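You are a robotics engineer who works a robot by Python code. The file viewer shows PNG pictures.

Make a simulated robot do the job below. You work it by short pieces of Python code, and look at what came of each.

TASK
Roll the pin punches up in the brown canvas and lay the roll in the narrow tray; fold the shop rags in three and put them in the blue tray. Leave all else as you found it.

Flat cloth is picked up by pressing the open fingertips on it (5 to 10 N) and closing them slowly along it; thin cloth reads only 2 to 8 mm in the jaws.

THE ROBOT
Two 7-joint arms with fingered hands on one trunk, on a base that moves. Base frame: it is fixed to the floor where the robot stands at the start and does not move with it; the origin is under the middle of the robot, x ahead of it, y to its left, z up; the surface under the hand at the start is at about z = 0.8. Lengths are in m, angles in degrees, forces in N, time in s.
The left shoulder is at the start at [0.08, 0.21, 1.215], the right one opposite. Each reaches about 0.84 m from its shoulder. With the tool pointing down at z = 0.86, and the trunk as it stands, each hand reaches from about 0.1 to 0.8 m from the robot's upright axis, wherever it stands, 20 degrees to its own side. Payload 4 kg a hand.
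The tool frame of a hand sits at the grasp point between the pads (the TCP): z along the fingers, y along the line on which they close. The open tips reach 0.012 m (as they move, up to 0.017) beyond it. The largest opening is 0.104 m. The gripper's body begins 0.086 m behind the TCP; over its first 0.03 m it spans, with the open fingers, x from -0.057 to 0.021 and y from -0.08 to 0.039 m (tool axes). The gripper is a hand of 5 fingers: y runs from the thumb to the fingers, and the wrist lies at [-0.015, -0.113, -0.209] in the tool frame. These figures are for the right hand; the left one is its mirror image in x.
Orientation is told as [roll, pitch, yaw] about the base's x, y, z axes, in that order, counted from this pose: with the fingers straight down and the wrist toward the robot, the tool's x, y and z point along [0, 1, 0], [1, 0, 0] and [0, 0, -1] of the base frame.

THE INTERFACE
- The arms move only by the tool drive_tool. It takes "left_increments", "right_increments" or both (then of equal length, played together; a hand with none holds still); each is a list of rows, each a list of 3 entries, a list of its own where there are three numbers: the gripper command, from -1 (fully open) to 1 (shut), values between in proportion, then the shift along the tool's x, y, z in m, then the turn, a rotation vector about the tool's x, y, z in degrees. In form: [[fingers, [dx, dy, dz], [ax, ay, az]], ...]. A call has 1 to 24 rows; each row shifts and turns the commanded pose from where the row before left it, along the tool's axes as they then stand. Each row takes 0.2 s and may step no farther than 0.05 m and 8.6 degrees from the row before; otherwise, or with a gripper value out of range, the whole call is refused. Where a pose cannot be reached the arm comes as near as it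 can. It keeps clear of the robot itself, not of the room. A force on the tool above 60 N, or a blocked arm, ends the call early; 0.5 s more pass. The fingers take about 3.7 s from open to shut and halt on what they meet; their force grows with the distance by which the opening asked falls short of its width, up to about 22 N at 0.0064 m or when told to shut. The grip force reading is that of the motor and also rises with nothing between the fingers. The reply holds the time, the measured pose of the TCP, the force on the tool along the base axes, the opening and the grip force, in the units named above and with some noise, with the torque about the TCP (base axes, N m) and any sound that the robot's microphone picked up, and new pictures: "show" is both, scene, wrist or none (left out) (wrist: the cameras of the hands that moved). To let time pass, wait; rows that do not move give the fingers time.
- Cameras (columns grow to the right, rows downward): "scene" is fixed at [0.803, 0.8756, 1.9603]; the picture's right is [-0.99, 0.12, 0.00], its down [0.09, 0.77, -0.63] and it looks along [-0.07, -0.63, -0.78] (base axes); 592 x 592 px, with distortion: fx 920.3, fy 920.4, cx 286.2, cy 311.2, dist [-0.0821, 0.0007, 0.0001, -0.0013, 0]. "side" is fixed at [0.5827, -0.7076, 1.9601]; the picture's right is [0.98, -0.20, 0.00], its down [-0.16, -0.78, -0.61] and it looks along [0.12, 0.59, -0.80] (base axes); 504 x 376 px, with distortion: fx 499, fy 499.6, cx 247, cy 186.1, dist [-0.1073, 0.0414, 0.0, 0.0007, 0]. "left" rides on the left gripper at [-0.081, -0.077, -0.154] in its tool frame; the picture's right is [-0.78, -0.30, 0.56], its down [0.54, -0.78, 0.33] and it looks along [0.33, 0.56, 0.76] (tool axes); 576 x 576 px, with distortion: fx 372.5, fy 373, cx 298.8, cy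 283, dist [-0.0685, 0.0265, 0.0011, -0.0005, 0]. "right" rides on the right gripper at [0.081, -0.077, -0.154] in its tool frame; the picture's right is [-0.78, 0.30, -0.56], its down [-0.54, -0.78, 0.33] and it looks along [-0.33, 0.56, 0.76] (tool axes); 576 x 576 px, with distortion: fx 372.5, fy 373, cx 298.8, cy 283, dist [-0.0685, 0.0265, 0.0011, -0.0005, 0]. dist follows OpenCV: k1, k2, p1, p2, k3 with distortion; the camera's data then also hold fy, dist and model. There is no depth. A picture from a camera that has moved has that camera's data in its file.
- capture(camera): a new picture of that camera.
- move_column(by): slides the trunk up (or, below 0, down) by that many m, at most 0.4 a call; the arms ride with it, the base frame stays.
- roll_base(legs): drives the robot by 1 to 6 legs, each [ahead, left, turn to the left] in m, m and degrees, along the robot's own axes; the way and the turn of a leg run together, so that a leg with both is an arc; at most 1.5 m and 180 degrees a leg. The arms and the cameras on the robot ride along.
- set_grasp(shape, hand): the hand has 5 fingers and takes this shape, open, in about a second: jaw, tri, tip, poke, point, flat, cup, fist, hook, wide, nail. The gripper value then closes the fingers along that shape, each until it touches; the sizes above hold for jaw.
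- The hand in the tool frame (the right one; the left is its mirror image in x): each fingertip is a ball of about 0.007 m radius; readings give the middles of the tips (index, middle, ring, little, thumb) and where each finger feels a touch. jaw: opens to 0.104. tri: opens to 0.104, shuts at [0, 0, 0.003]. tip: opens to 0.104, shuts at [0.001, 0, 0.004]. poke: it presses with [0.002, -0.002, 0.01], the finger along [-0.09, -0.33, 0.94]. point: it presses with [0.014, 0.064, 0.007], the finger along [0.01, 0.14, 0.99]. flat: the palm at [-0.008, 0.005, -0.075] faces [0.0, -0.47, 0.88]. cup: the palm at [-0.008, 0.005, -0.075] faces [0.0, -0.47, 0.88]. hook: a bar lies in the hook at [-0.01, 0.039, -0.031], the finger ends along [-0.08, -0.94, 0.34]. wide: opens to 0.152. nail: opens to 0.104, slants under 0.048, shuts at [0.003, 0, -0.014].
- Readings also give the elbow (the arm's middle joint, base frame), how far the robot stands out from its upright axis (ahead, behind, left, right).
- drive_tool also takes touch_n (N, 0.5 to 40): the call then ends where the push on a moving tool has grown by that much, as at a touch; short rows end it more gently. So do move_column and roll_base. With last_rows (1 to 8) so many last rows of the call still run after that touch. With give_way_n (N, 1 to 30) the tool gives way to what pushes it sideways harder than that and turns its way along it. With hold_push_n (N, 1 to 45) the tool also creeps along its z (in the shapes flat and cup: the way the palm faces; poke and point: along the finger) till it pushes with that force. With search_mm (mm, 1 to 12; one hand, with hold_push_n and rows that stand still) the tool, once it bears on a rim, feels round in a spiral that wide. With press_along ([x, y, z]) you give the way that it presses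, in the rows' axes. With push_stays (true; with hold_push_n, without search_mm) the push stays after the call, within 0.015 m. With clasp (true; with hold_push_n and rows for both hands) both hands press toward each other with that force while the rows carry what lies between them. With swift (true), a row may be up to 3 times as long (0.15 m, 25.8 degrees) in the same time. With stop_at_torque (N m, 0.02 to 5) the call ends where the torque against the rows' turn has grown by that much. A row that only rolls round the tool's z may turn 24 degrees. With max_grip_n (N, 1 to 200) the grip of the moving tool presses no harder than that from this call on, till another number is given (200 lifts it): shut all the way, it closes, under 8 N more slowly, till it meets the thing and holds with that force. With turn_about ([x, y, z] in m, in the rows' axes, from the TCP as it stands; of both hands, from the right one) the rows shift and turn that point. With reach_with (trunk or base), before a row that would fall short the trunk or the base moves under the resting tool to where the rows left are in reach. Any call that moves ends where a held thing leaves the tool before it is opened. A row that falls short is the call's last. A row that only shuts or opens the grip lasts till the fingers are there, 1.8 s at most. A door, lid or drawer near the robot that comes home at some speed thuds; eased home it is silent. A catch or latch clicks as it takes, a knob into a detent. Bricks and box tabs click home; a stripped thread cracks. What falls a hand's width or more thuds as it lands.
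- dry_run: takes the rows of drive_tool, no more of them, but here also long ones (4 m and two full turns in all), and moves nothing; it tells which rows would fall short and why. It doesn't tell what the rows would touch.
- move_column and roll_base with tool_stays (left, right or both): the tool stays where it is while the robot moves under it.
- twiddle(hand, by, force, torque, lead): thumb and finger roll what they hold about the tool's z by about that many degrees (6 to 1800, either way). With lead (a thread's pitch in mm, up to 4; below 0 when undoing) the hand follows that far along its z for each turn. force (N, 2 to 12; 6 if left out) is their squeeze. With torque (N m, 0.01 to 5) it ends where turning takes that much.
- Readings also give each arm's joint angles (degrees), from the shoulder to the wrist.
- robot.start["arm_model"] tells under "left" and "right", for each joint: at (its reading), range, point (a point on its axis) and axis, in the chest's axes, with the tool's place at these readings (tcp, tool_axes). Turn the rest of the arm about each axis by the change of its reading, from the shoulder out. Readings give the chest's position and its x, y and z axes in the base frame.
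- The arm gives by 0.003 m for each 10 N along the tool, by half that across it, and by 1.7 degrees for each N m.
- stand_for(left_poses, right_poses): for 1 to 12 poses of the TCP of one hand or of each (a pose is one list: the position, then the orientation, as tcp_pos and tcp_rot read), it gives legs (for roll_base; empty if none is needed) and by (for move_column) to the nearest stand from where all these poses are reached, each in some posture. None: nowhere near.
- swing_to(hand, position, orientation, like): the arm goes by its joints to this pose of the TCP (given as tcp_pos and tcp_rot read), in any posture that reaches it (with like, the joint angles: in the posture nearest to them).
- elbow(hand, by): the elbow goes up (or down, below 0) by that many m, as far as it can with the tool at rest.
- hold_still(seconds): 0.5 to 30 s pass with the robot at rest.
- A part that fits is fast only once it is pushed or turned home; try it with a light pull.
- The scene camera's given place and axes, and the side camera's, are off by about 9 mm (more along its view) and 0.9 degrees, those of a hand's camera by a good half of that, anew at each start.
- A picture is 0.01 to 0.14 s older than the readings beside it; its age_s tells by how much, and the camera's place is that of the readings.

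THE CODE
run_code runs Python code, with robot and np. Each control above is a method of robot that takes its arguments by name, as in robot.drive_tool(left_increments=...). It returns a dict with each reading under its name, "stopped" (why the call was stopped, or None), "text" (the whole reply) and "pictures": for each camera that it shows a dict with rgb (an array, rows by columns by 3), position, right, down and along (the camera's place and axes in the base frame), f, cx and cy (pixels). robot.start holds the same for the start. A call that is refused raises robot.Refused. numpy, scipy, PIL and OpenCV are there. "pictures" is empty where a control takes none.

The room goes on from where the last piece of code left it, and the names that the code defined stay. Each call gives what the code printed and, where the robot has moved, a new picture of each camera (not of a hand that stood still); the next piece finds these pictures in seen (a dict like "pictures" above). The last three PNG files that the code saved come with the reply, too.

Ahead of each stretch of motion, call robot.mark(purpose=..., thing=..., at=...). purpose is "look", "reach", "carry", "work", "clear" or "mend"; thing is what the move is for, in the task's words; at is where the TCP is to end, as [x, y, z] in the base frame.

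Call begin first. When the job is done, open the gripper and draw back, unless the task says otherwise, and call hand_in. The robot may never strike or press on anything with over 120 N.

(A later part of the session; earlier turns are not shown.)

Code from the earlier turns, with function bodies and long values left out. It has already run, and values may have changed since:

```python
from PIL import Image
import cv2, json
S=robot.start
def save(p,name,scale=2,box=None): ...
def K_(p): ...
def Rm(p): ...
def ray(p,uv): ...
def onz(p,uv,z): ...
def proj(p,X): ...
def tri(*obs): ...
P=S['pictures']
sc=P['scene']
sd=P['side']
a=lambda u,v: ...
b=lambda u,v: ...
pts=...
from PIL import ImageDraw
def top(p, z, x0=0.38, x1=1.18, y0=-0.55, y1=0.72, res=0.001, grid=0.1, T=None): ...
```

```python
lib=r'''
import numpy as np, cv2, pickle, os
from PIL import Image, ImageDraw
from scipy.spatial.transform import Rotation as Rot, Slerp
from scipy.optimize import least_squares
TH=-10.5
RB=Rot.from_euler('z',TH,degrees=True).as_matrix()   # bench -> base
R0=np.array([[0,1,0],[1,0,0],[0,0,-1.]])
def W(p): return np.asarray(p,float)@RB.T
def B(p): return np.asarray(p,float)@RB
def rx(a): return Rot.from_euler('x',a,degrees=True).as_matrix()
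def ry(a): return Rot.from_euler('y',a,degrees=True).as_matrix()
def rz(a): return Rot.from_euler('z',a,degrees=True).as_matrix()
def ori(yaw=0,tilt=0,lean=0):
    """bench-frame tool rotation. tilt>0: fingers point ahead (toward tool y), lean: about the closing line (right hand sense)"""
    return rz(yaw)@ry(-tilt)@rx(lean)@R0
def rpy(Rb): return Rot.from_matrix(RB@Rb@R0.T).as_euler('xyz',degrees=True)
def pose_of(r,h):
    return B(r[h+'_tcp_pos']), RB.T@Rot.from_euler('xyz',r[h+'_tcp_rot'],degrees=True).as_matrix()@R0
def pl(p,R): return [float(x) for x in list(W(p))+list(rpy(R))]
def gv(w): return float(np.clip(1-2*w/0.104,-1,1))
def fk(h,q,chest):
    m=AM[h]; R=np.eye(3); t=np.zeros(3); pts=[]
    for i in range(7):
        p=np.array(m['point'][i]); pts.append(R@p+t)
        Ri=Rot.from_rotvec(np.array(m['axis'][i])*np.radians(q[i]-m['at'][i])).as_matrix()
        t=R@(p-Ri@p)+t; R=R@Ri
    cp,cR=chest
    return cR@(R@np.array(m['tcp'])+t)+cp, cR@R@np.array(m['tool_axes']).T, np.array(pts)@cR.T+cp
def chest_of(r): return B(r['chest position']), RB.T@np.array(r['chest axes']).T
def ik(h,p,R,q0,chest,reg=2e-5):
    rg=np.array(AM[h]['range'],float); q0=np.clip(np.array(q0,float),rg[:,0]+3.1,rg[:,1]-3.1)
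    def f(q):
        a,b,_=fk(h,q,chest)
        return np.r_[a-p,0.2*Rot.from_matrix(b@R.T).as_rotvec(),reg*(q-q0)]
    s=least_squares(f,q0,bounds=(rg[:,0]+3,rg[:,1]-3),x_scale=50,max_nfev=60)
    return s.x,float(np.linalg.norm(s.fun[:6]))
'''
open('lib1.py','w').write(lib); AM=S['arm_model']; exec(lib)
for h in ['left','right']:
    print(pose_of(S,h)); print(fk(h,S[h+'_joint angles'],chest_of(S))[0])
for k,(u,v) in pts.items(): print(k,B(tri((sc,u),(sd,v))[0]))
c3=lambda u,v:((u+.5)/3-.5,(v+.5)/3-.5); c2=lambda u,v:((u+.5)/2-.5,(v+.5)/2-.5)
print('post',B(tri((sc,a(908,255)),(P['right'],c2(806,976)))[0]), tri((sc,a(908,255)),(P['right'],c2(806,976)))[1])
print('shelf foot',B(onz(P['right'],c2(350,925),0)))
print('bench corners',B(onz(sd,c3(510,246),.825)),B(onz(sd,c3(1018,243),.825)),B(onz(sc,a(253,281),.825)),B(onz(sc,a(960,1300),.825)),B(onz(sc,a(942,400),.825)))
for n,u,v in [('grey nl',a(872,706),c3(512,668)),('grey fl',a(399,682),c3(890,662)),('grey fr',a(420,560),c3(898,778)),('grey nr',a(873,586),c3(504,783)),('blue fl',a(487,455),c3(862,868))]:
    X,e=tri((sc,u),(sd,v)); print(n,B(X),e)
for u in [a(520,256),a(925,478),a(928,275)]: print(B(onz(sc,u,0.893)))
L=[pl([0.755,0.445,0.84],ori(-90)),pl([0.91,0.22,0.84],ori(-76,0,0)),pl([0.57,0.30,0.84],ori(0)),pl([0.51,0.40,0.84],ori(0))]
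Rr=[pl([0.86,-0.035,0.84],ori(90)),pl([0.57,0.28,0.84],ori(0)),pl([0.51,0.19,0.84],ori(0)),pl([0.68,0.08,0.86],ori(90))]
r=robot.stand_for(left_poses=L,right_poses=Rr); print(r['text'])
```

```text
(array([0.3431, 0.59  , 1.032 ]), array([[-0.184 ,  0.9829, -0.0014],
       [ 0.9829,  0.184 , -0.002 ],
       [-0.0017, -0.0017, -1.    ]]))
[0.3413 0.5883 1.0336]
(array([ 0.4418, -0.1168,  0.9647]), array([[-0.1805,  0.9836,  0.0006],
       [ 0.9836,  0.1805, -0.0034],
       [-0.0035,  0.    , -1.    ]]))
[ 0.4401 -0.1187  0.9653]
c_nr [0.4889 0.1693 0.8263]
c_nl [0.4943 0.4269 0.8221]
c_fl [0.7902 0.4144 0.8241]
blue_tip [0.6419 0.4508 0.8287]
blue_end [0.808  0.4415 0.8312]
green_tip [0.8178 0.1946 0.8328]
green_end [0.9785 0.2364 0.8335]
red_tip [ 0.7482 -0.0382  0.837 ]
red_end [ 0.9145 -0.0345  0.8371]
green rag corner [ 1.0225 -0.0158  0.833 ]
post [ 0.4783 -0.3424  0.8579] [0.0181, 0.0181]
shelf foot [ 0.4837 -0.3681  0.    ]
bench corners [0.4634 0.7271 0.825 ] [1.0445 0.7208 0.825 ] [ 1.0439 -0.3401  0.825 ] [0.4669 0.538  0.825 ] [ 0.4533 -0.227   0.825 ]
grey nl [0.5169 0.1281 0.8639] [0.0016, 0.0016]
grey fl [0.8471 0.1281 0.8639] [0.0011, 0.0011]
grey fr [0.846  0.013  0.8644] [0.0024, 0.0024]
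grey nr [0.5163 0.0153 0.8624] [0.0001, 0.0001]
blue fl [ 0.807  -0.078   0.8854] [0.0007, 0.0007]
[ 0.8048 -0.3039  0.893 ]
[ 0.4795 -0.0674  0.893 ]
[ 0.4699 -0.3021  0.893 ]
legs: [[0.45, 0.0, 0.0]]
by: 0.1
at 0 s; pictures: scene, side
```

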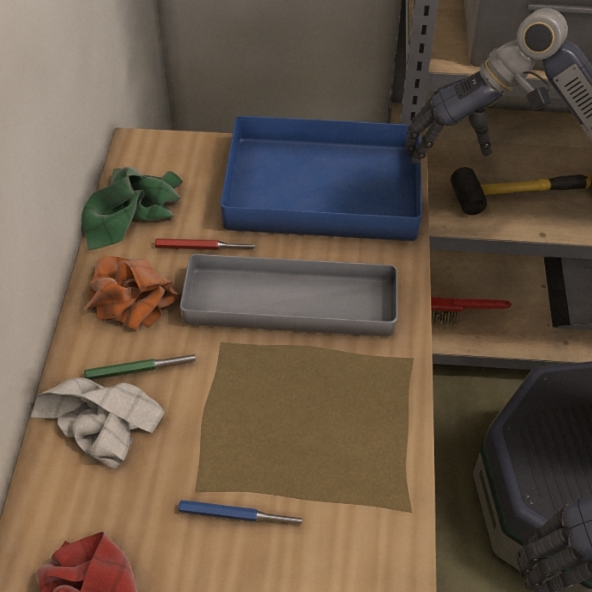

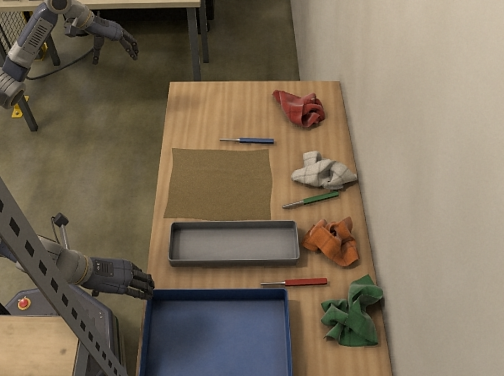

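```python
def chest_at(u,v,z,hd=0): return np.array([u,v,z]), rz(hd)
def track(h,q0,poses,chest,n=6):
    q=np.array(q0,float); p0,Ra,_=fk(h,q,chest); out=[]
    for p,R in poses:
        sl=Slerp([0,1],Rot.from_matrix([Ra,R]))
        for s in np.linspace(0,1,n+1)[1:]:
            q,e=ik(h,p0+(np.array(p)-p0)*s,sl(s).as_matrix(),q,chest)
        out.append((q,e,fk(h,q,chest)[2][3])); p0=np.array(p);Ra=R
    return out
np.set_printoptions(precision=3,suppress=True,linewidth=150)
for ch in [(0.25,0.2,1.215),(0.28,0.2,1.215),(0.28,0.2,1.28)]:
    print(ch); c=chest_at(*ch)
    for h,poses in [('left',[([0.745,0.445,0.84],ori(-90)),([0.57,0.30,0.84],ori(0)),([0.91,0.22,0.84],ori(-76,0,0)),([0.91,0.22,0.84],ori(-76,0,15)),([0.91,0.22,0.84],ori(-76,0,-15)),([0.51,0.40,0.84],ori(0))]),
                    ('right',[([0.86,-0.035,0.84],ori(90)),([0.86,-0.035,0.84],ori(90,0,10)),([0.57,0.28,0.84],ori(0)),([0.51,0.19,0.84],ori(0)),([0.68,0.07,0.86],ori(90))])]:
        for (p,R),(q,e,el) in zip(poses,track(h,S[h+'_joint angles'],poses,c)):
            print(' ',h,p,q.round(0),'err %.3f'%e,'elbow',el)
```

```text
(0.25, 0.2, 1.215)
  left [0.745, 0.445, 0.84] [ 47.  48. -55.  64.  74. -94. -86.] err 0.000 elbow [0.463 0.575 1.005]
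  left [0.57, 0.3, 0.84] [ 53. -52. -50. 127. -26. -54. -19.] err 0.000 elbow [0.17  0.223 1.038]
  left [0.91, 0.22, 0.84] [104. -49. -90.  86. -11. -53. -95.] err 0.167 elbow [0.364 0.184 1.019]
  left [0.91, 0.22, 0.84] [ 104.  -48.  -90.   85.   -8.  -47. -103.] err 0.135 elbow [0.363 0.188 1.014]
  left [0.91, 0.22, 0.84] [104. -49. -90.  88. -11. -58. -87.] err 0.200 elbow [0.364 0.184 1.019]
  left [0.51, 0.4, 0.84] [ 73. -58. -22. 137.  15. -65. -69.] err 0.000 elbow [0.245 0.157 1.073]
  right [0.86, -0.035, 0.84] [   7.   68.   51.   17.  -13.  -93. -113.] err 0.000 elbow [ 0.601 -0.031  1.092]
  right [0.86, -0.035, 0.84] [  11.   72.   49.    5.  -15.  -92. -105.] err 0.016 elbow [ 0.607 -0.052  1.112]
  right [0.57, 0.28, 0.84] [-104.   96.  135.  102.  -99.   -8.   15.] err 0.000 elbow [0.242 0.273 1.26 ]
  right [0.51, 0.19, 0.84] [-104.  100.  144.  121.   -8.  -15.  -78.] err 0.015 elbow [0.246 0.269 1.285]
  right [0.68, 0.07, 0.86] [ -44.   64.   96.   90.  -39. -112. -134.] err 0.000 elbow [0.509 0.192 1.088]
(0.28, 0.2, 1.215)
  left [0.745, 0.445, 0.84] [ 52.  43. -57.  72.  73. -96. -84.] err 0.000 elbow [0.466 0.576 0.991]
  left [0.57, 0.3, 0.84] [ 53. -63. -44. 131. -21. -45. -30.] err 0.000 elbow [0.183 0.197 1.091]
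  left [0.91, 0.22, 0.84] [104. -49. -90.  88. -11. -58. -94.] err 0.147 elbow [0.393 0.185 1.018]
  left [0.91, 0.22, 0.84] [ 104.  -48.  -90.   87.   -8.  -52. -103.] err 0.114 elbow [0.392 0.189 1.013]
  left [0.91, 0.22, 0.84] [104. -49. -90.  89. -11. -63. -86.] err 0.181 elbow [0.393 0.185 1.018]
  left [0.51, 0.4, 0.84] [ 71. -63. -12. 139.  25. -64. -76.] err 0.000 elbow [0.266 0.148 1.096]
  right [0.86, -0.035, 0.84] [   1.   61.   51.   35.  -10. -102. -115.] err 0.000 elbow [0.614 0.001 1.059]
  right [0.86, -0.035, 0.84] [  10.   70.   48.    9.  -14.  -97. -106.] err 0.000 elbow [ 0.634 -0.048  1.101]
  right [0.57, 0.28, 0.84] [-104.  101.  142.  104. -161.   -3.   75.] err 0.002 elbow [0.275 0.268 1.288]
  right [0.51, 0.19, 0.84] [-104.  103.  144.  123.  -20.  -16.  -67.] err 0.034 elbow [0.276 0.265 1.298]
  right [0.68, 0.07, 0.86] [ -48.   66.  101.   97.  -42. -112. -140.] err 0.000 elbow [0.53  0.206 1.099]
(0.28, 0.2, 1.28)
  left [0.745, 0.445, 0.84] [ 51.  40. -59.  64.  70. -89. -92.] err 0.000 elbow [0.459 0.563 1.044]
  left [0.57, 0.3, 0.84] [ 61. -63. -35. 119.  -5. -35. -48.] err 0.000 elbow [0.215 0.174 1.158]
  left [0.91, 0.22, 0.84] [104. -40. -90.  82.  -1. -52. -95.] err 0.148 elbow [0.385 0.217 1.05 ]
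  left [0.91, 0.22, 0.84] [ 104.  -39.  -90.   80.    1.  -46. -104.] err 0.116 elbow [0.385 0.219 1.048]
  left [0.91, 0.22, 0.84] [104. -39. -90.  83.  -0. -57. -86.] err 0.181 elbow [0.385 0.219 1.049]
  left [0.51, 0.4, 0.84] [ 72. -58.  -9. 126.  31. -57. -82.] err 0.000 elbow [0.272 0.157 1.14 ]
  right [0.86, -0.035, 0.84] [   6.   60.   52.   21.  -11.  -90. -118.] err 0.000 elbow [ 0.611 -0.022  1.118]
  right [0.86, -0.035, 0.84] [  12.   66.   49.    5.  -15.  -87. -109.] err 0.012 elbow [ 0.623 -0.052  1.145]
  right [0.57, 0.28, 0.84] [-104.   88.  144.   96.    3.    2.  -81.] err 0.000 elbow [0.274 0.277 1.288]
  right [0.51, 0.19, 0.84] [-104.   91.  144.  106.   89.   10. -169.] err 0.054 elbow [0.274 0.276 1.301]
  right [0.68, 0.07, 0.86] [ -46.   63.  109.   89.  -40. -102. -143.] err 0.000 elbow [0.532 0.196 1.15 ]
at 0 s; pictures: none, as the robot has not moved
```

```python
lib2=r'''
def _rot(ax,a): return Rot.from_rotvec(np.array(ax)/np.linalg.norm(ax)*a).as_matrix()
def _sub1(w,p,q):
    p=p-w*(w@p); q=q-w*(w@q); return np.arctan2(w@np.cross(p,q),p@q)
def _three(w1,w2,w3,R):
    q=R@w3; p=w3; c=w1@w2
    al=(c*(w2@p)-w1@q)/(c*c-1); be=(c*(w1@q)-w2@p)/(c*c-1); n=np.cross(w1,w2)
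    g2=(1-al*al-be*be-2*al*be*c)/(n@n)
    if g2<0: return []
    out=[]
    for s in (1,-1):
        z=al*w1+be*w2+s*np.sqrt(g2)*n
        t2=_sub1(w2,p,z); t1=_sub1(w1,z,q)
        R3=(_rot(w1,t1)@_rot(w2,t2)).T@R; x=np.cross(w3,w2); x/=np.linalg.norm(x)
        out.append((t1,t2,_sub1(w3,x,R3@x)))
    return out
def allik(h,p,R,chest,step=10):
    m=AM[h]; ax=[np.array(a)/np.linalg.norm(a) for a in m['axis']]; Pt=np.array(m['point']); at=np.array(m['at']); rg=np.array(m['range'])
    cp,cR=chest; p=cR.T@(np.array(p)-cp); Rt=cR.T@R@np.array(m['tool_axes'])
    Rt=Rot.from_matrix(Rt).as_matrix()
    sh,el,wr=Pt[1],Pt[3],Pt[5]; w=p+Rt@(wr-np.array(m['tcp'])); d=np.linalg.norm(w-sh)
    qs=np.linspace(rg[3,0],rg[3,1],60); ds=[np.linalg.norm(el+_rot(ax[3],np.radians(x-at[3]))@(wr-el)-sh) for x in qs]
    i0=int(np.argmax(ds))
    if d>ds[i0] or d<ds[-1]: return []
    q4=np.interp(-d,-np.array(ds[i0:]),qs[i0:]); R4=_rot(ax[3],np.radians(q4-at[3])); w0=el+R4@(wr-el)-sh
    n=(w-sh)/d; A=Rot.align_vectors([n],[w0/np.linalg.norm(w0)])[0].as_matrix(); out=[]
    for ps in np.radians(np.arange(0,360,step)):
        Rs=_rot(n,ps)@A
        for s in _three(ax[0],ax[1],ax[2],Rs):
            qa=(np.degrees(s)+at[:3]+180)%360-180
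            if np.any(qa<rg[:3,0]) or np.any(qa>rg[:3,1]): continue
            for t in _three(ax[4],ax[5],ax[6],(Rs@R4).T@Rt):
                q=np.r_[qa,q4,(np.degrees(t)+at[4:]+180)%360-180]
                mg=min((q-rg[:,0]).min(),(rg[:,1]-q).min())
                if mg>0: out.append((mg,q,cR@(sh+Rs@(el-sh))+cp))
    return out
def best(h,p,R,chest,elmin=0.92):
    sg=1 if h=='left' else -1
    s=[x for x in allik(h,p,R,chest) if x[1][5]<5 and x[2][2]>elmin and (sg*(chest[1].T@(x[2]-chest[0]))[1]>0.17 or (chest[1].T@(x[2]-chest[0]))[0]>0.25)]
    return max(s,key=lambda x:x[0]) if s else None
'''
open('lib2.py','w').write(lib2); exec(lib2)
def rep(h,p,R,c,lab=''):
    s=best(h,p,R,c); print('  ',h,lab,p,None if s is None else ('m%.0f'%s[0],s[1].round(0),s[2]))
for ch in [(0.26,0.2,1.215),(0.26,0.2,1.3)]:
    print(ch); c=chest_at(*ch)
    for h,poses in [('left',[([0.745,0.445,0.84],ori(-90)),([0.57,0.30,0.84],ori(0)),([0.91,0.22,0.84],ori(-76,0,0)),([0.91,0.22,0.84],ori(-76,0,15)),([0.91,0.22,0.84],ori(-76,0,-15)),([0.51,0.40,0.84],ori(0))]),
                    ('right',[([0.86,-0.035,0.84],ori(90)),([0.86,-0.035,0.84],ori(90,0,-10)),([0.57,0.28,0.84],ori(0)),([0.51,0.19,0.84],ori(0)),([0.68,0.07,0.86],ori(90))])]:
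        for p,R in poses: rep(h,p,R,c)
for ch in [(0.1,0.3,1.215),(0.15,0.35,1.35),(0.26,0.2,1.3)]:
    c=chest_at(*ch); print(ch)
    for h,yaw in [('right',0),('right',90),('left',0),('left',-90)]:
        print(h,yaw,[(t,None if (s:=best(h,[0.62,0.29,0.85],ori(yaw,t),c)) is None else int(s[0])) for t in (45,20,0,-20,-40,-60,-80,-100)])
```

```text
(0.26, 0.2, 1.215)
   left  [0.745, 0.445, 0.84] ('m44', array([  55.,   74., -103.,   67.,  119.,  -66.,  -88.]), array([0.489, 0.656, 1.137]))
   left  [0.57, 0.3, 0.84] ('m19', array([-54., -23.,  12., 128., -21., -79.,  43.]), array([0.257, 0.515, 0.946]))
   left  [0.91, 0.22, 0.84] ('m14', array([ -8.,  65.,  -0.,  16.,  37., -70., -77.]), array([0.6  , 0.374, 1.073]))
   left  [0.91, 0.22, 0.84] ('m42', array([ -6.,  50.,  -9.,  44.,  36., -66., -74.]), array([0.554, 0.388, 1.007]))
   left  [0.91, 0.22, 0.84] None
   left  [0.51, 0.4, 0.84] ('m9', array([-12., -50.,   7., 138.,  -1., -51.,  10.]), array([0.099, 0.457, 1.04 ]))
   right  [0.86, -0.035, 0.84] ('m22', array([   2.,   74.,   95.,   24.,  -56.,  -92., -121.]), array([ 0.627, -0.001,  1.135]))
   right  [0.86, -0.035, 0.84] ('m40', array([  38.,   73.,  -95.,   42.,  121.,  -66., -101.]), array([ 0.553, -0.202,  1.127]))
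   right  [0.57, 0.28, 0.84] ('m26', array([ -15.,   79., -118.,  103.,   42.,  -89.,  131.]), array([0.628, 0.048, 1.168]))
   right  [0.51, 0.19, 0.84] ('m25', array([-13., -19., -49., 122., -45., -86.,  51.]), array([ 0.233, -0.051,  0.936]))
   right  [0.68, 0.07, 0.86] ('m49', array([ 56.,  61., -94.,  92.,  92., -66., -59.]), array([ 0.469, -0.242,  1.072]))
(0.26, 0.2, 1.3)
   left  [0.745, 0.445, 0.84] ('m46', array([ 51.,  58., -93.,  55., 104., -69., -95.]), array([0.481, 0.62 , 1.142]))
   left  [0.57, 0.3, 0.84] ('m33', array([-13., -28., -15., 114., -26., -55.,  33.]), array([0.187, 0.448, 1.044]))
   left  [0.91, 0.22, 0.84] None
   left  [0.91, 0.22, 0.84] ('m25', array([-11.,  50.,   5.,  27.,  32., -54., -87.]), array([0.551, 0.365, 1.093]))
   left  [0.91, 0.22, 0.84] None
   left  [0.51, 0.4, 0.84] ('m18', array([  1., -48.,   1., 122.,   3., -37.,  -3.]), array([0.103, 0.405, 1.113]))
   right  [0.86, -0.035, 0.84] None
   right  [0.86, -0.035, 0.84] ('m23', array([   8.,   53.,   31.,   25.,   13.,  -84., -122.]), array([ 0.567, -0.033,  1.106]))
   right  [0.57, 0.28, 0.84] ('m41', array([  49.,  -13., -105.,   91.,  -44.,  -74.,   58.]), array([0.283, 0.023, 1.006]))
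   right  [0.51, 0.19, 0.84] ('m38', array([-31., -20., -30., 109., -43., -73.,  64.]), array([ 0.241, -0.081,  1.024]))
   right  [0.68, 0.07, 0.86] ('m51', array([ 56.,  49., -95.,  82.,  84., -64., -70.]), array([ 0.448, -0.212,  1.104]))
(0.1, 0.3, 1.215)
right 0 [(45, 53), (20, 52), (0, 43), (-20, 45), (-40, 39), (-60, None), (-80, None), (-100, None)]
right 90 [(45, 38), (20, 52), (0, 55), (-20, 47), (-40, 37), (-60, 17), (-80, None), (-100, None)]
left 0 [(45, 57), (20, 50), (0, 43), (-20, 45), (-40, 38), (-60, None), (-80, None), (-100, None)]
left -90 [(45, 39), (20, 54), (0, 55), (-20, 47), (-40, 39), (-60, 7), (-80, None), (-100, None)]
(0.15, 0.35, 1.35)
right 0 [(45, 43), (20, 60), (0, 60), (-20, 49), (-40, 45), (-60, None), (-80, None), (-100, None)]
right 90 [(45, 1), (20, 45), (0, 57), (-20, 53), (-40, 45), (-60, 24), (-80, None), (-100, None)]
left 0 [(45, 47), (20, 61), (0, 52), (-20, 51), (-40, 25), (-60, None), (-80, None), (-100, None)]
left -90 [(45, 5), (20, 42), (0, 49), (-20, 42), (-40, 20), (-60, None), (-80, None), (-100, None)]
(0.26, 0.2, 1.3)
right 0 [(45, 47), (20, 46), (0, 36), (-20, 39), (-40, 42), (-60, 35), (-80, None), (-100, None)]
right 90 [(45, 53), (20, 61), (0, 58), (-20, 52), (-40, 41), (-60, 24), (-80, None), (-100, None)]
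left 0 [(45, 38), (20, 39), (0, 37), (-20, 36), (-40, 39), (-60, 36), (-80, 23), (-100, None)]
left -90 [(45, 35), (20, 34), (0, 41), (-20, 44), (-40, 35), (-60, 29), (-80, 21), (-100, 11)]
at 0 s; pictures: none, as the robot has not moved
```

```python
lib3=r'''
LOG=globals().get('LOG',[]); CUR=globals().get('CUR',{}); GR=globals().get('GR',{'left':-1.,'right':-1.})
def upd(r):
    CUR.update({k:v for k,v in r.items() if k!='pictures'}); LOG.append(r); return r
def st(r=None,hs=('left','right')):
    r=r or CUR
    print('t',r.get('time_s'),'stopped',r.get('stopped'))
    for h in hs:
        p,R=pose_of(r,h); e=Rot.from_matrix(R@R0.T).as_euler('xyz',degrees=True)
        print(' ',h,'p',p.round(4),'lean,tilt,yaw',np.array([e[0],-e[1],e[2]]).round(1),'F',B(r[h+'_wrist_force']).round(1),'w',r[h+'_gripper_width'],'gf',r[h+'_finger_force'],'q',np.array(r[h+'_joint angles']).round(0),'el',B(r[h+'_elbow']).round(2))
    for l in r.get('text','').split('\n'):
        if any(k in l.lower() for k in ('touch','sound','short','heard','feel','slip','left the','stop')): print('  >',l)
def mark(purpose,thing,at): robot.mark(purpose=purpose,thing=thing,at=[round(float(x),3) for x in W(at)])
def now(h): return pose_of(CUR,h)
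def tips(h,r=None):
    r=r or CUR; p,R=pose_of(r,h); return np.array(r[h+'_fingertips'])@R.T+p
def path(h,wps,n=None,v=0.035,wv=7.0,start=None,sm=0.5,ease=True):
    """wps: list of (p,R or None). returns list of n poses along a rounded path"""
    p0,Ra=start or now(h); Ps=[np.array(p0)];Rs=[Ra]
    for w in wps:
        Ps.append(np.array(w[0],float)); Rs.append(Rs[-1] if w[1] is None else w[1])
    d=[max(np.linalg.norm(Ps[i+1]-Ps[i])/v,np.degrees(Rot.from_matrix(Rs[i+1]@Rs[i].T).magnitude())/wv,1e-3) for i in range(len(wps))]
    T=np.r_[0,np.cumsum(d)]
    if n is None: n=max(1,int(np.ceil(T[-1]*(1.12 if ease else 1))))
    s=np.arange(1,n+1)/n
    if ease and n>3:
        w=np.ones(n); w[0]=w[-1]=0.5
        if n>8: w[1]=w[-2]=0.85
        s=np.cumsum(w)/w.sum()
    sl=Slerp(T,Rot.from_matrix(Rs)); Ps=np.array(Ps); out=[]
    for t in np.clip(s*T[-1],0,T[-1]):
        k=min(sm,t,T[-1]-t); tt=t+np.linspace(-k,k,7)
        out.append((np.array([np.interp(tt,T,Ps[:,j]).mean() for j in range(3)]),sl(t).as_matrix()))
    return out
def rows_of(h,poses,g=None,start=None):
    p,R=start or now(h); rows=[]
    gs=[GR[h] if g is None else g]*len(poses) if not hasattr(g,'__len__') else g
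    for (p1,R1),gg in zip(poses,gs):
        rows.append([float(gg),[float(x) for x in R.T@(p1-p)],[float(x) for x in Rot.from_matrix(R.T@R1).as_rotvec(degrees=True)]]); p,R=p1,R1
    return rows
def pad(rows,n): return rows+[[rows[-1][0],[0,0,0],[0,0,0]]]*(n-len(rows))
def run(L=None,R=None,dry=False,quiet=False,**kw):
    n=max(len(L or []),len(R or [])); k=int(np.ceil(n/24)); sz=int(np.ceil(n/k))
    if dry:
        a={}
        for nm,X in (('left',L),('right',R)):
            if X:
                X=pad(X,n)
                if k>1:
                    Y=[]
                    for i in range(0,n,k):
                        p=np.zeros(3);Q=np.eye(3)
                        for x in X[i:i+k]: p=p+Q@x[1]; Q=Q@Rot.from_rotvec(x[2],degrees=True).as_matrix()
                        Y.append([x[0],p.tolist(),Rot.from_matrix(Q).as_rotvec(degrees=True).tolist()])
                    X=Y
                a[nm+'_increments']=X
        r=robot.dry_run(**a); print('DRY:',r['text']); return r
    for i in range(0,n,sz):
        a={}
        for nm,X in (('left',L),('right',R)):
            if X: a[nm+'_increments']=pad(X,n)[i:i+sz]; GR[nm]=a[nm+'_increments'][-1][0]
        r=upd(robot.drive_tool(**a,**kw))
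        if r['stopped']: break
    if not quiet or r['stopped']: st(r,[h for h,X in (('left',L),('right',R)) if X])
    return r
def go(L=None,R=None,gl=None,gr=None,n=None,v=0.035,wv=7.0,sm=0.5,ease=True,**kw):
    if n is None: n=max(len(path(h,X,None,v,wv,ease=ease)) for h,X in (('left',L),('right',R)) if X)
    return run(rows_of('left',path('left',L,n,v,wv,sm=sm,ease=ease),gl) if L else None, rows_of('right',path('right',R,n,v,wv,sm=sm,ease=ease),gr) if R else None,**kw)
def still(g,n=1): return [[float(g),[0,0,0],[0,0,0]]]*n
def cap(c):
    r=robot.capture(camera=c); p=r['pictures'][c]; PICS.append((c,p,dict(CUR))); return p
PICS=globals().get('PICS',[])
'''
open('lib3.py','w').write(lib3); exec(lib3); upd(S)
for c in P: PICS.append((c,P[c],dict(CUR)))
mark('reach','pin punches',[0.70,0.72,1.03])
r=upd(robot.roll_base(legs=[[0.277,0.175,-10.3]])); print(r['text']); st(); print(chest_of(CUR))
```

```text
time_s: 2.6
left_tcp_pos: [0.8236, 0.579, 1.0311]
left_tcp_rot: [-0.2, 0.2, -10.2]
left_wrist_force: [-0.2, 1.6, 3.1]
left_ft_torque: [-0.26, 0.21, -0.01]
left_gripper_width: 0.1037
left_finger_force: 0.0
left_shape: jaw
left_fingertips: [[-0.0067, 0.058, 0.003], [0.0104, 0.0598, 0.0034], [0.0276, 0.06, -0.0002], [0.0431, 0.0568, -0.0188], [-0.0001, -0.0593, 0.0018]]
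left_joint angles: [76.4, 57.0, -36.6, 86.8, 55.8, -95.6, -19.2]
left_elbow: [0.496, 0.568, 1.039]
right_tcp_pos: [0.6647, -0.1169, 0.9641]
right_tcp_rot: [-0.2, 0.2, -10.3]
right_wrist_force: [1.7, -0.3, 1.1]
right_ft_torque: [0.09, 0.21, -0.01]
right_gripper_width: 0.1037
right_finger_force: 0.0
right_shape: jaw
right_fingertips: [[0.0055, 0.0579, 0.0027], [-0.0116, 0.0586, 0.0038], [-0.0268, 0.059, -0.0005], [-0.0427, 0.0569, -0.0192], [-0.0001, -0.0586, 0.0018]]
right_joint angles: [-63.5, 42.4, 77.5, 129.1, -27.0, -97.7, -37.9]
right_elbow: [0.437, 0.099, 0.991]
trunk travel left (down, up): [-0.59, 0.25]
robot x, y, heading: [0.2921, 0.1487, -10.3]
stands out: [0.52, 0.27, 0.58, 0.3]
chest position: [0.2958, 0.1503, 1.2153]
chest axes: [[0.9839, -0.1786, -0.0026], [0.1786, 0.9839, -0.0019], [0.0029, 0.0014, 1.0]]
t 2.6 stopped None
  left p [0.704 0.719 1.031] lean,tilt,yaw [-0.2 -0.2  0.3] F [-0.5  1.5  3.1] w 0.1037 gf 0.0 q [ 76.  57. -37.  87.  56. -96. -19.] el [0.38 0.65 1.04]
  right p [0.675 0.006 0.964] lean,tilt,yaw [-0.2 -0.2  0.2] F [1.7 0.  1.1] w 0.1037 gf 0.0 q [-64.  42.  78. 129. -27. -98. -38.] el [0.41 0.18 0.99]
(array([0.263, 0.202, 1.215]), array([[ 1.   , -0.004,  0.003],
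       [ 0.004,  1.   ,  0.002],
       [-0.003, -0.002,  1.   ]]))
at 3 s; pictures: scene, right, left, side
```

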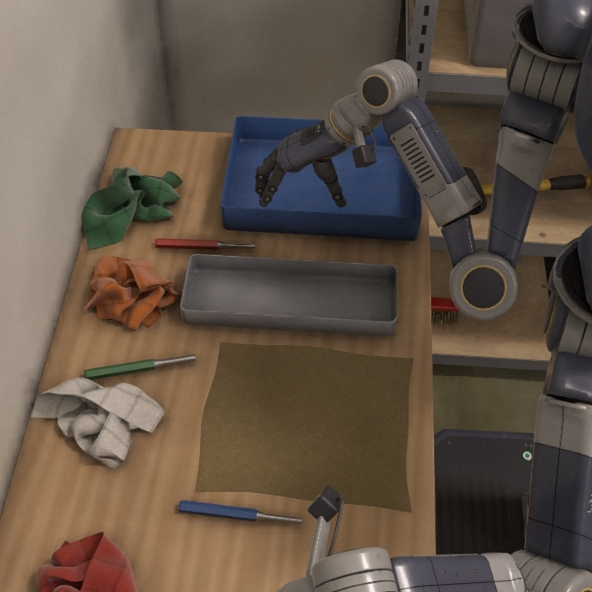

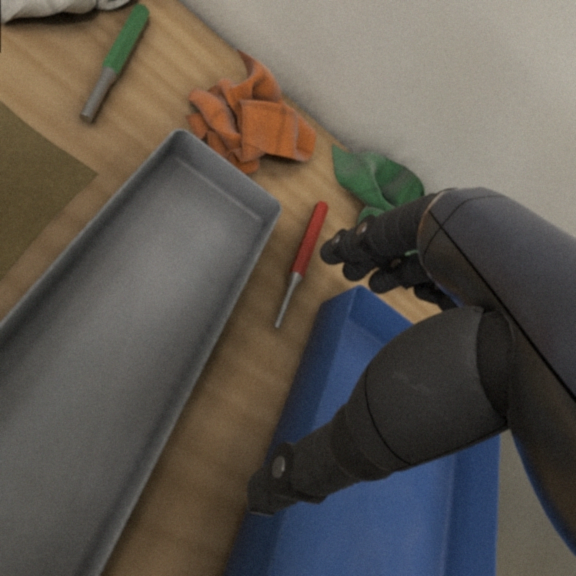

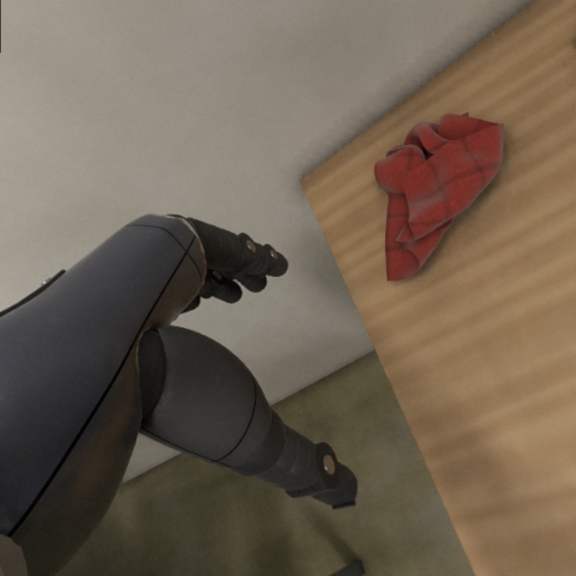

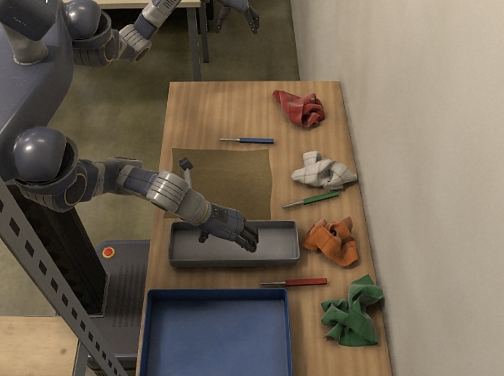

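```python
for c in seen: PICS.append((c,seen[c],dict(CUR)))
print(seen['right']['position'])
go(L=[([0.745,0.445,0.92],ori(-93))],R=[([0.85,-0.036,0.93],ori(91,0,-8))],gl=gv(0.04),gr=gv(0.04),dry=True)
go(L=[([0.745,0.445,0.92],ori(-93)),([0.745,0.445,0.84],None)],R=[([0.85,-0.036,0.93],ori(91,0,-8)),([0.858,-0.036,0.84],None)],gl=gv(0.04),gr=gv(0.04),dry=True)
```

```text
[ 0.603 -0.023  1.117]
DRY: every row is in reach
left fingertips at the last pose, as now bent (base frame): [[0.792, 0.246, 0.919], [0.808, 0.241, 0.918], [0.825, 0.236, 0.922], [0.84, 0.235, 0.941], [0.825, 0.358, 0.92]]
right fingertips at the last pose, as now bent (base frame): [[0.832, -0.134, 0.927], [0.848, -0.135, 0.929], [0.864, -0.138, 0.935], [0.876, -0.142, 0.956], [0.818, -0.25, 0.929]]
DRY: every row is in reach
left fingertips at the last pose, as now bent (base frame): [[0.792, 0.246, 0.838], [0.809, 0.241, 0.838], [0.825, 0.236, 0.842], [0.84, 0.235, 0.861], [0.825, 0.358, 0.84]]
right fingertips at the last pose, as now bent (base frame): [[0.84, -0.135, 0.837], [0.857, -0.136, 0.839], [0.873, -0.139, 0.845], [0.884, -0.143, 0.866], [0.826, -0.251, 0.839]]
at 3 s; pictures: scene, side
```

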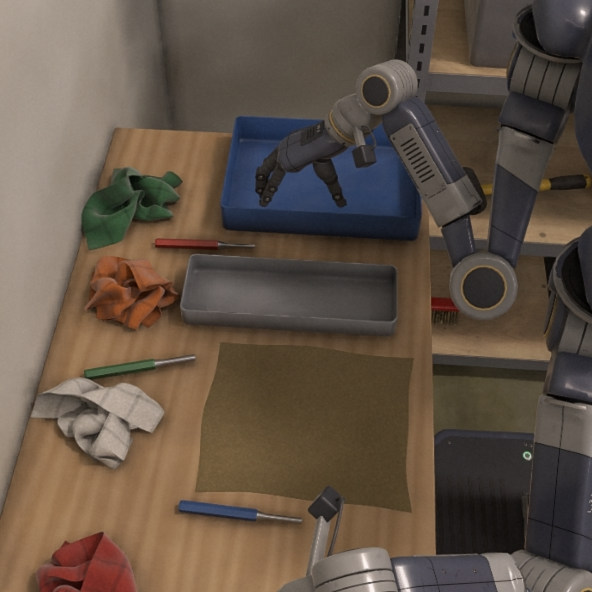

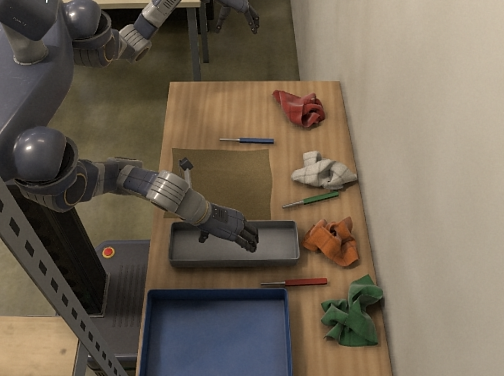

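```python
mark('reach','pin punches',[0.745,0.445,0.91])
r=go(L=[([0.745,0.445,0.91],ori(-93))],R=[([0.85,-0.036,0.92],ori(91,0,-8))],gl=gv(0.04),gr=gv(0.04))
print(r['text'])
```

```text
t 6.7 stopped None
  left p [0.743 0.444 0.911] lean,tilt,yaw [ -0.2   0.1 -93.1] F [ 0.3 -0.7  1.7] w 0.04 gf 0.0 q [  48.   52.  -52.   74.   78. -103.  -79.] el [0.48 0.59 1.02]
  right p [ 0.848 -0.037  0.921] lean,tilt,yaw [-8.1 -0.1 90.7] F [-0.2  0.8  0.4] w 0.0405 gf 0.0 q [  -3.   61.   47.   54.   -3. -113. -115.] el [0.6  0.02 1.06]
time_s: 6.7
left_tcp_pos: [0.8116, 0.3007, 0.9113]
left_tcp_rot: [-0.2, -0.1, -103.6]
left_wrist_force: [0.2, -0.7, 1.7]
left_ft_torque: [0.1, 0.07, 0.08]
left_gripper_width: 0.04
left_finger_force: 0.0
left_shape: jaw
left_fingertips: [[-0.0062, 0.0262, 0.0037], [0.0108, 0.0286, 0.0043], [0.0268, 0.0276, -0.0004], [0.0414, 0.0303, -0.0121], [0.0005, -0.0285, 0.0022]]
left_joint angles: [47.8, 51.8, -52.0, 73.8, 78.4, -102.7, -78.7]
left_elbow: [0.58, 0.492, 1.02]
right_tcp_pos: [0.8271, -0.1911, 0.9207]
right_tcp_rot: [-8.1, 0.1, 80.2]
right_wrist_force: [-0.1, 0.8, 0.4]
right_ft_torque: [-0.21, -0.08, 0.02]
right_gripper_width: 0.0405
right_finger_force: 0.0
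right_shape: jaw
right_fingertips: [[0.0057, 0.0265, 0.0039], [-0.0112, 0.027, 0.0039], [-0.0274, 0.0277, 0.0006], [-0.0425, 0.0299, -0.0113], [-0.0006, -0.0283, 0.0031]]
right_joint angles: [-3.2, 60.9, 46.6, 53.8, -2.7, -113.1, -115.2]
right_elbow: [0.589, -0.089, 1.058]
left joints allow a turn about the tool's z of: [110.0, -150.0]
right joints allow a turn about the tool's z of: [270.0, -70.0]
trunk travel left (down, up): [-0.59, 0.25]
robot x, y, heading: [0.2922, 0.1487, -10.3]
stands out: [0.64, 0.27, 0.46, 0.41]
chest position: [0.2962, 0.1485, 1.2154]
chest axes: [[0.9839, -0.1786, -0.0031], [0.1786, 0.9839, -0.0005], [0.0031, -0.0001, 1.0]]
at 7 s; pictures: scene, right, left, side
```

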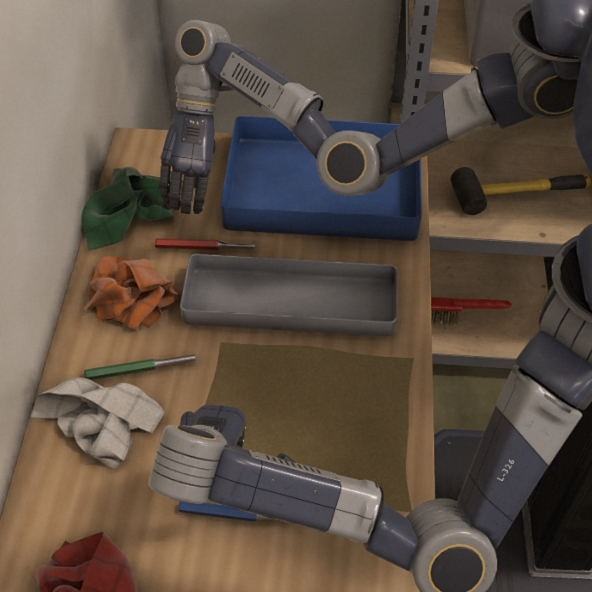

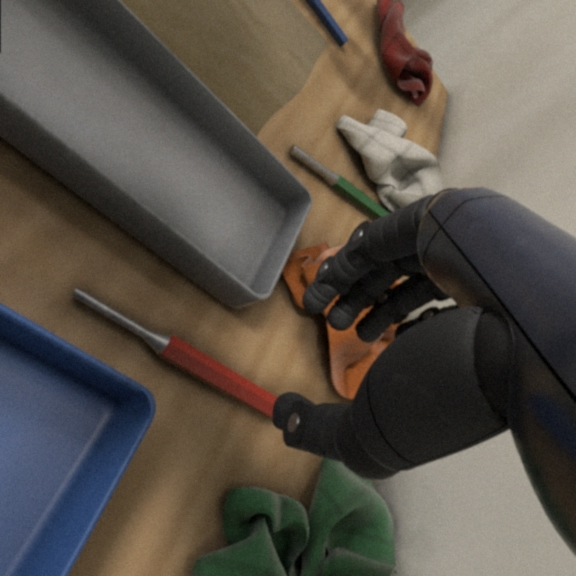

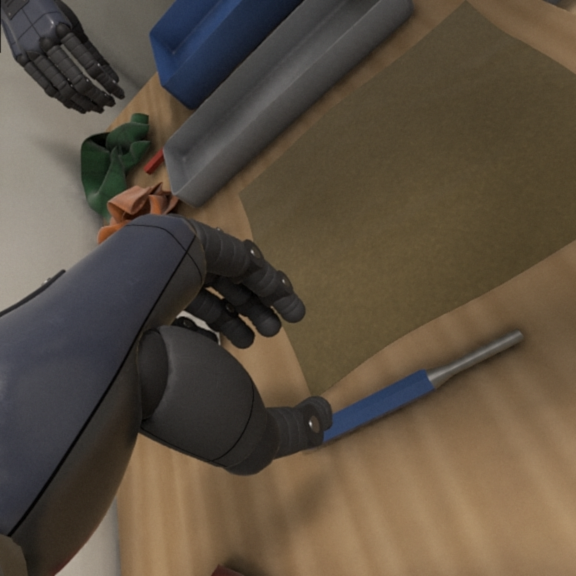

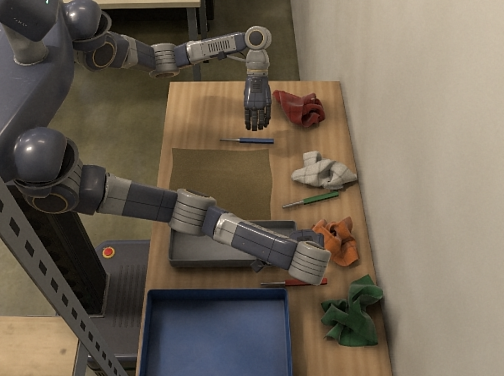

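```python
for c in seen: PICS.append((c,seen[c],dict(CUR)))
print([(i,c) for i,(c,_,_) in enumerate(PICS)])
def gp(c,k): return [(p,r) for cc,p,r in PICS if cc==c][k]
IM={'sc':('scene',sc),'sd':('side',sd)}
for k in range(3):
    IM['r%d'%k]=('right',gp('right',k)[0]); IM['l%d'%k]=('left',gp('left',k)[0])
OB={'red_tip':dict(sc=a(560,541),sd=b(563,895),r0=c2(603,278),r1=(277,325),r2=(76,294)),
'red_neck':dict(sc=a(480,539),sd=b(661,891),r0=c2(641,234),r1=(297,274),r2=(167,346)),
'red_end':dict(sc=a(341,534),sd=b(829,884),r1=(322,205),r0=c2(694,177)),
'blue_tip':dict(sc=a(664,1145),sd=b(400,320),l0=c2(891,243),l2=(521,335)),
'blue_neck':dict(sc=a(565,1134),sd=b(478,321),l0=c2(861,175),l2=(427,381)),
'blue_end':dict(sc=a(394,1113),sd=b(616,324),l0=c2(822,83),r2=(343,42)),
'c_nr':dict(sc=a(909,788),sd=b(174,631),l2=(467,1)),
'c_fl':dict(sc=a(430,1081),sd=b(595,357),l0=c2(868,84)),
'c_fr':dict(sc=a(484,754),r1=(98,173),l2=(239,191)),
'c_nl':dict(sc=a(906,1128),sd=b(208,352),l0=c2(1045,415)),
'green_tip':dict(sc=a(429,787),sd=b(650,588),r1=(86,120),r2=(293,150)),
'green_neck':dict(sc=a(342,800),sd=b(735,569),r1=(110,69),r2=(338,181)),
'green_end':dict(sc=a(187,823),sd=b(874,535),r1=(142,8)),
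'gcorner':dict(sc=a(197,549),sd=b(994,856),r1=(332,144),r0=c2(722,126)),
'b_nl':dict(sd=c3(510,246),l0=c2(565,668)),
'b_fl':dict(sd=c3(1018,243),l0=c2(497,146),l1=(301,179)),
'blue_fl':dict(sc=a(488,456),sd=c3(861,868),r0=c2(728,238),r1=(360,287),r2=(152,399)),
}
def montage(items,half=20,z=5,cols=8):
    tiles=[]
    for lab,p,uv,*ex in items:
        M=np.array([[z,0,half*z-uv[0]*z],[0,z,half*z-uv[1]*z]],float)
        t=Image.fromarray(cv2.warpAffine(p['rgb'],M,(2*half*z,2*half*z),flags=cv2.INTER_CUBIC)); d=ImageDraw.Draw(t); c=half*z
        d.ellipse([c-2,c-2,c+2,c+2],fill=(0,255,255)); d.text((2,2),lab,fill=(255,255,0)); tiles.append(t)
    w=2*half*z; im=Image.new('RGB',(w*cols,w*int(np.ceil(len(tiles)/cols))))
    for i,t in enumerate(tiles): im.paste(t,(w*(i%cols),w*(i//cols)))
    return im
montage([(k+' '+i,IM[i][1],uv) for k,o in OB.items() for i,uv in o.items()],16,5,9).save('a.png')
it=[]
for h in ['left','right']:
    for k in (1,2):
        p,r=gp(h,k)
        for j,X in enumerate(tips(h,r)):
            if j in(0,1,2,4): it.append((h+str(k)+' '+str(j),p,proj(p,W(X))[0]))
montage(it,30,4,4).save('b.png')
```

```text
[(0, 'scene'), (1, 'right'), (2, 'left'), (3, 'side'), (4, 'scene'), (5, 'right'), (6, 'left'), (7, 'side'), (8, 'scene'), (9, 'right'), (10, 'left'), (11, 'side')]
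at 7 s; pictures: a.png, b.png
```

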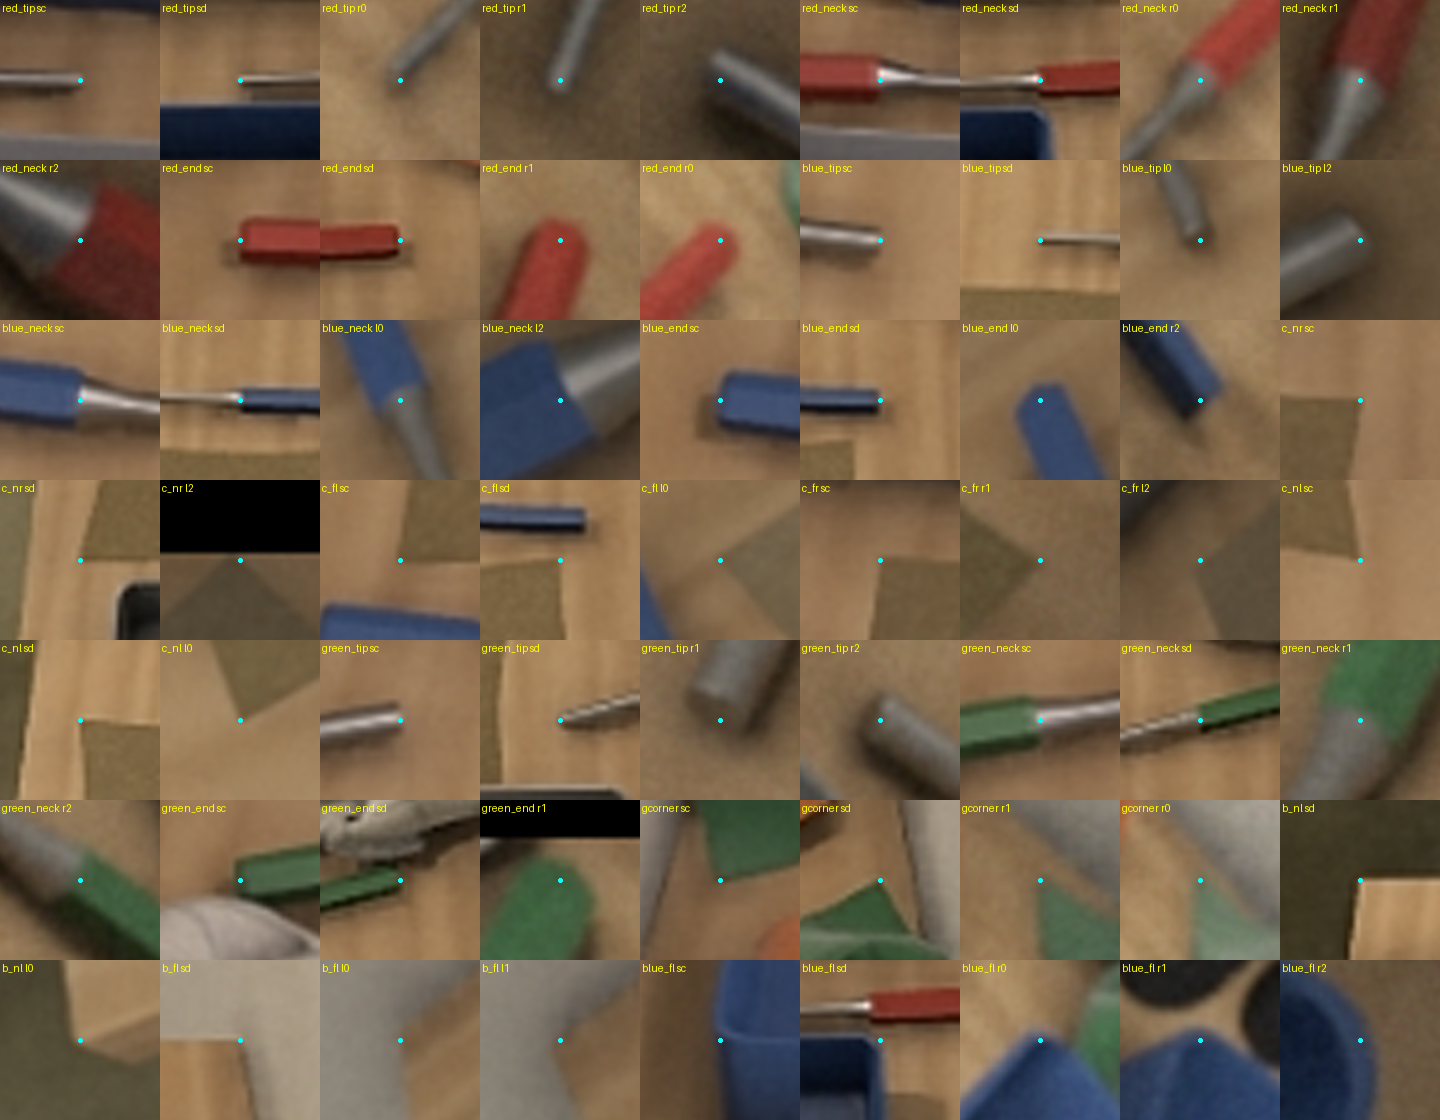

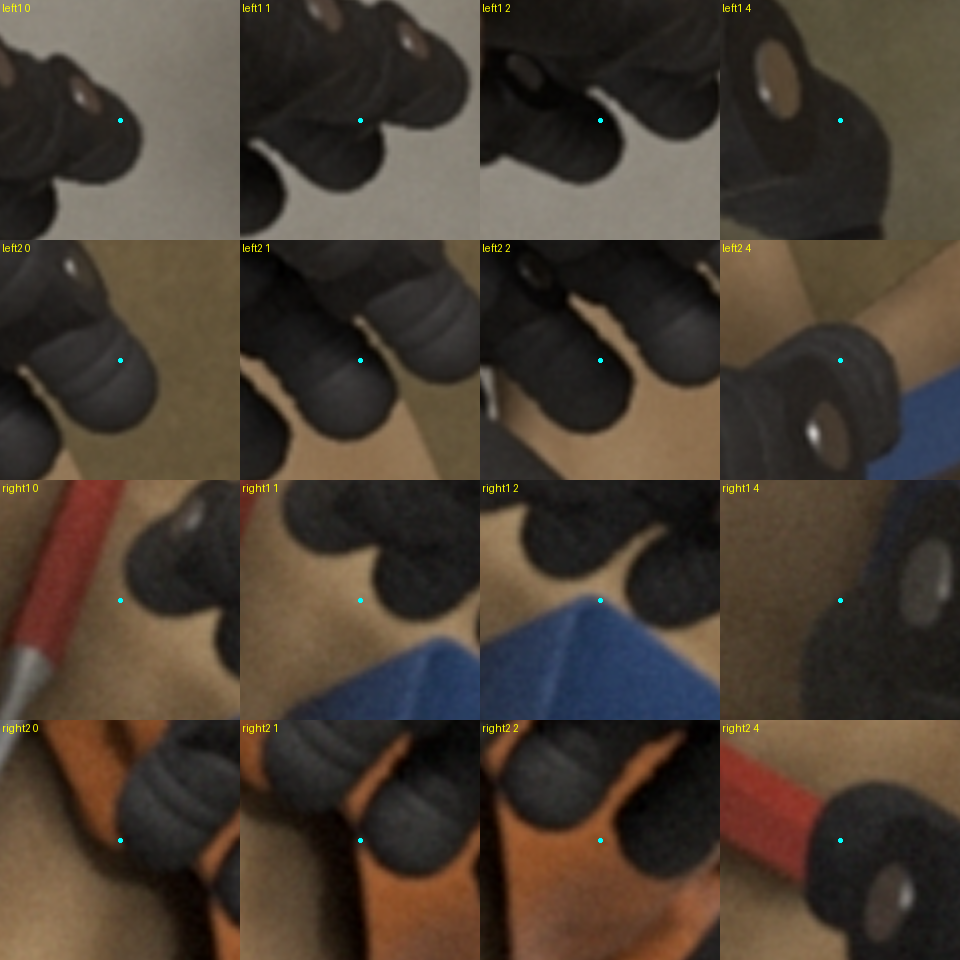

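```python
FT={('left',1):{0:(-6.7,3.5),1:(-5.5,6.5),2:(-5,5)},('left',2):{0:(-3.3,5.5),1:(-3.5,7.5),2:(-3.8,6.5),4:(-2,7)},
('right',1):{0:(13,-7.7),1:(14.5,-6),2:(17,-3.8)},('right',2):{0:(12,-5.5),1:(13.7,-3.3),2:(16,-2.5),4:(9,2.5)}}
KN=[]
for (h,k),o in FT.items():
    p,r=gp(h,k); T=W(tips(h,r))
    for j,d in o.items(): KN.append((h,p,T[j],proj(p,T[j])[0]+d,2.0))
CN=['scene','side','left','right']; CAL={c:np.zeros(6) for c in CN}
def fix(c,p,x=None):
    x=CAL[c] if x is None else x; M=Rm(p); q=dict(p)
    q['position']=np.array(p['position'])+M.T@x[:3]; M2=Rot.from_rotvec(x[3:]).as_matrix()@M
    q['right'],q['down'],q['along']=M2; return q
FLAT={'c_nr':0.002,'c_fl':0.002,'c_fr':0.002,'c_nl':0.002,'b_nl':0,'b_fl':0,'red_tip':.008,'red_neck':.008,'red_end':.008,'blue_tip':.008,'blue_neck':.008,'blue_end':.008,'green_tip':.008,'green_neck':.008,'green_end':.008}
ZT_prior=None
def ba():
    keys=list(OB); X0=np.array([tri(*[(IM[i][1],uv) for i,uv in OB[k].items()])[0] for k in keys])
    def f(x):
        cal=dict(zip(CN,x[:24].reshape(4,6))); zt=x[24]; X=x[25:].reshape(-1,3); res=[]
        F={i:fix(c,p,cal[c]) for i,(c,p) in IM.items()}
        for k,Xk in zip(keys,X):
            for i,uv in OB[k].items(): res+=list((proj(F[i],Xk)[0]-uv)/(0.7 if i in('sc','sd') else 1.5))
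        for k,Xk in zip(keys,X):
            if k in FLAT: res.append((Xk[2]-zt-FLAT[k])/0.001)
        for c,p,T,uv,s in KN: res+=list((proj(fix(c,p,cal[c]),T)[0]-uv)/s)
        for c in CN:
            s=1 if c in('scene','side') else .6
            res+=list(cal[c][:3]/(0.007*s))+list(cal[c][3:]/np.radians(0.6*s))
        if ZT_prior: res.append((zt-ZT_prior)/0.0007)
        return np.array(res)
    s=least_squares(f,np.r_[np.zeros(24),0.825,X0.ravel()],loss='soft_l1',x_scale=0.01)
    for c,x in zip(CN,s.x[:24].reshape(4,6)): CAL[c]=x; print(c,(x[:3]*1000).round(1),np.degrees(x[3:]).round(2))
    print('table',s.x[24],'rms',np.sqrt(np.mean(s.fun**2)),'max',np.abs(s.fun).max())
    return {k:B(X) for k,X in zip(keys,s.x[25:].reshape(-1,3))},s.x[24]
np.set_printoptions(precision=4)
PT,ZT=ba()
for k,v in PT.items(): print(k,v)
```

```text
scene [ -1.7   4.9 -11.7] [ 0.56  0.07 -0.03]
side [  1.    5.3 -17.8] [ 0.05 -0.31 -0.28]
left [ 1.9 -2.5  3.6] [-0.09  0.01 -0.05]
right [-4.1  2.3 15. ] [0.29 0.59 0.05]
table 0.8011074599778644 rms 0.6984243335936063 max 3.576529457740946
red_tip [ 0.7555 -0.0378  0.809 ]
red_neck [ 0.8178 -0.0357  0.8094]
red_end [ 0.9254 -0.0335  0.8092]
blue_tip [0.6469 0.4643 0.809 ]
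blue_neck [0.7098 0.4601 0.8093]
blue_end [0.817  0.453  0.8093]
c_nr [0.4894 0.1772 0.8029]
c_fl [0.7986 0.4262 0.8029]
c_fr [0.7914 0.1647 0.8027]
c_nl [0.4963 0.4396 0.8029]
green_tip [0.827  0.2001 0.8085]
green_neck [0.888  0.2169 0.8096]
green_end [0.9911 0.2443 0.8096]
gcorner [ 1.0366 -0.0156  0.8042]
b_nl [0.469  0.7493 0.8012]
b_fl [1.0663 0.741  0.8011]
blue_fl [ 0.8116 -0.0776  0.8586]
at 7 s; pictures: none, as the robot has not moved
```

```python
mark('reach','pin punches',[0.75,0.4574,0.83])
r=go(L=[([0.75,0.4574,0.86],ori(-93.8)),([0.751,0.4574,0.83],None)],R=[([0.866,-0.0347,0.87],ori(91.4,0,-6)),([0.867,-0.0347,0.83],None)],gl=gv(0.036),gr=gv(0.036),v=0.025)
```

```text
t 8.3 stopped None
  left p [0.7509 0.4577 0.8295] lean,tilt,yaw [  0.3  -0.  -93.6] F [-1.2  0.9  2.2] w 0.0367 gf 0.0 q [ 48.  47. -55.  63.  74. -95. -91.] el [0.47 0.58 1.  ]
  right p [ 0.8674 -0.0346  0.8297] lean,tilt,yaw [-6.2  0.2 91.8] F [0.6 1.  2.1] w 0.0354 gf 0.0 q [   3.   60.   45.   32.   -2.  -97. -119.] el [ 0.59 -0.01  1.05]
at 8 s; pictures: scene, right, left, side
```

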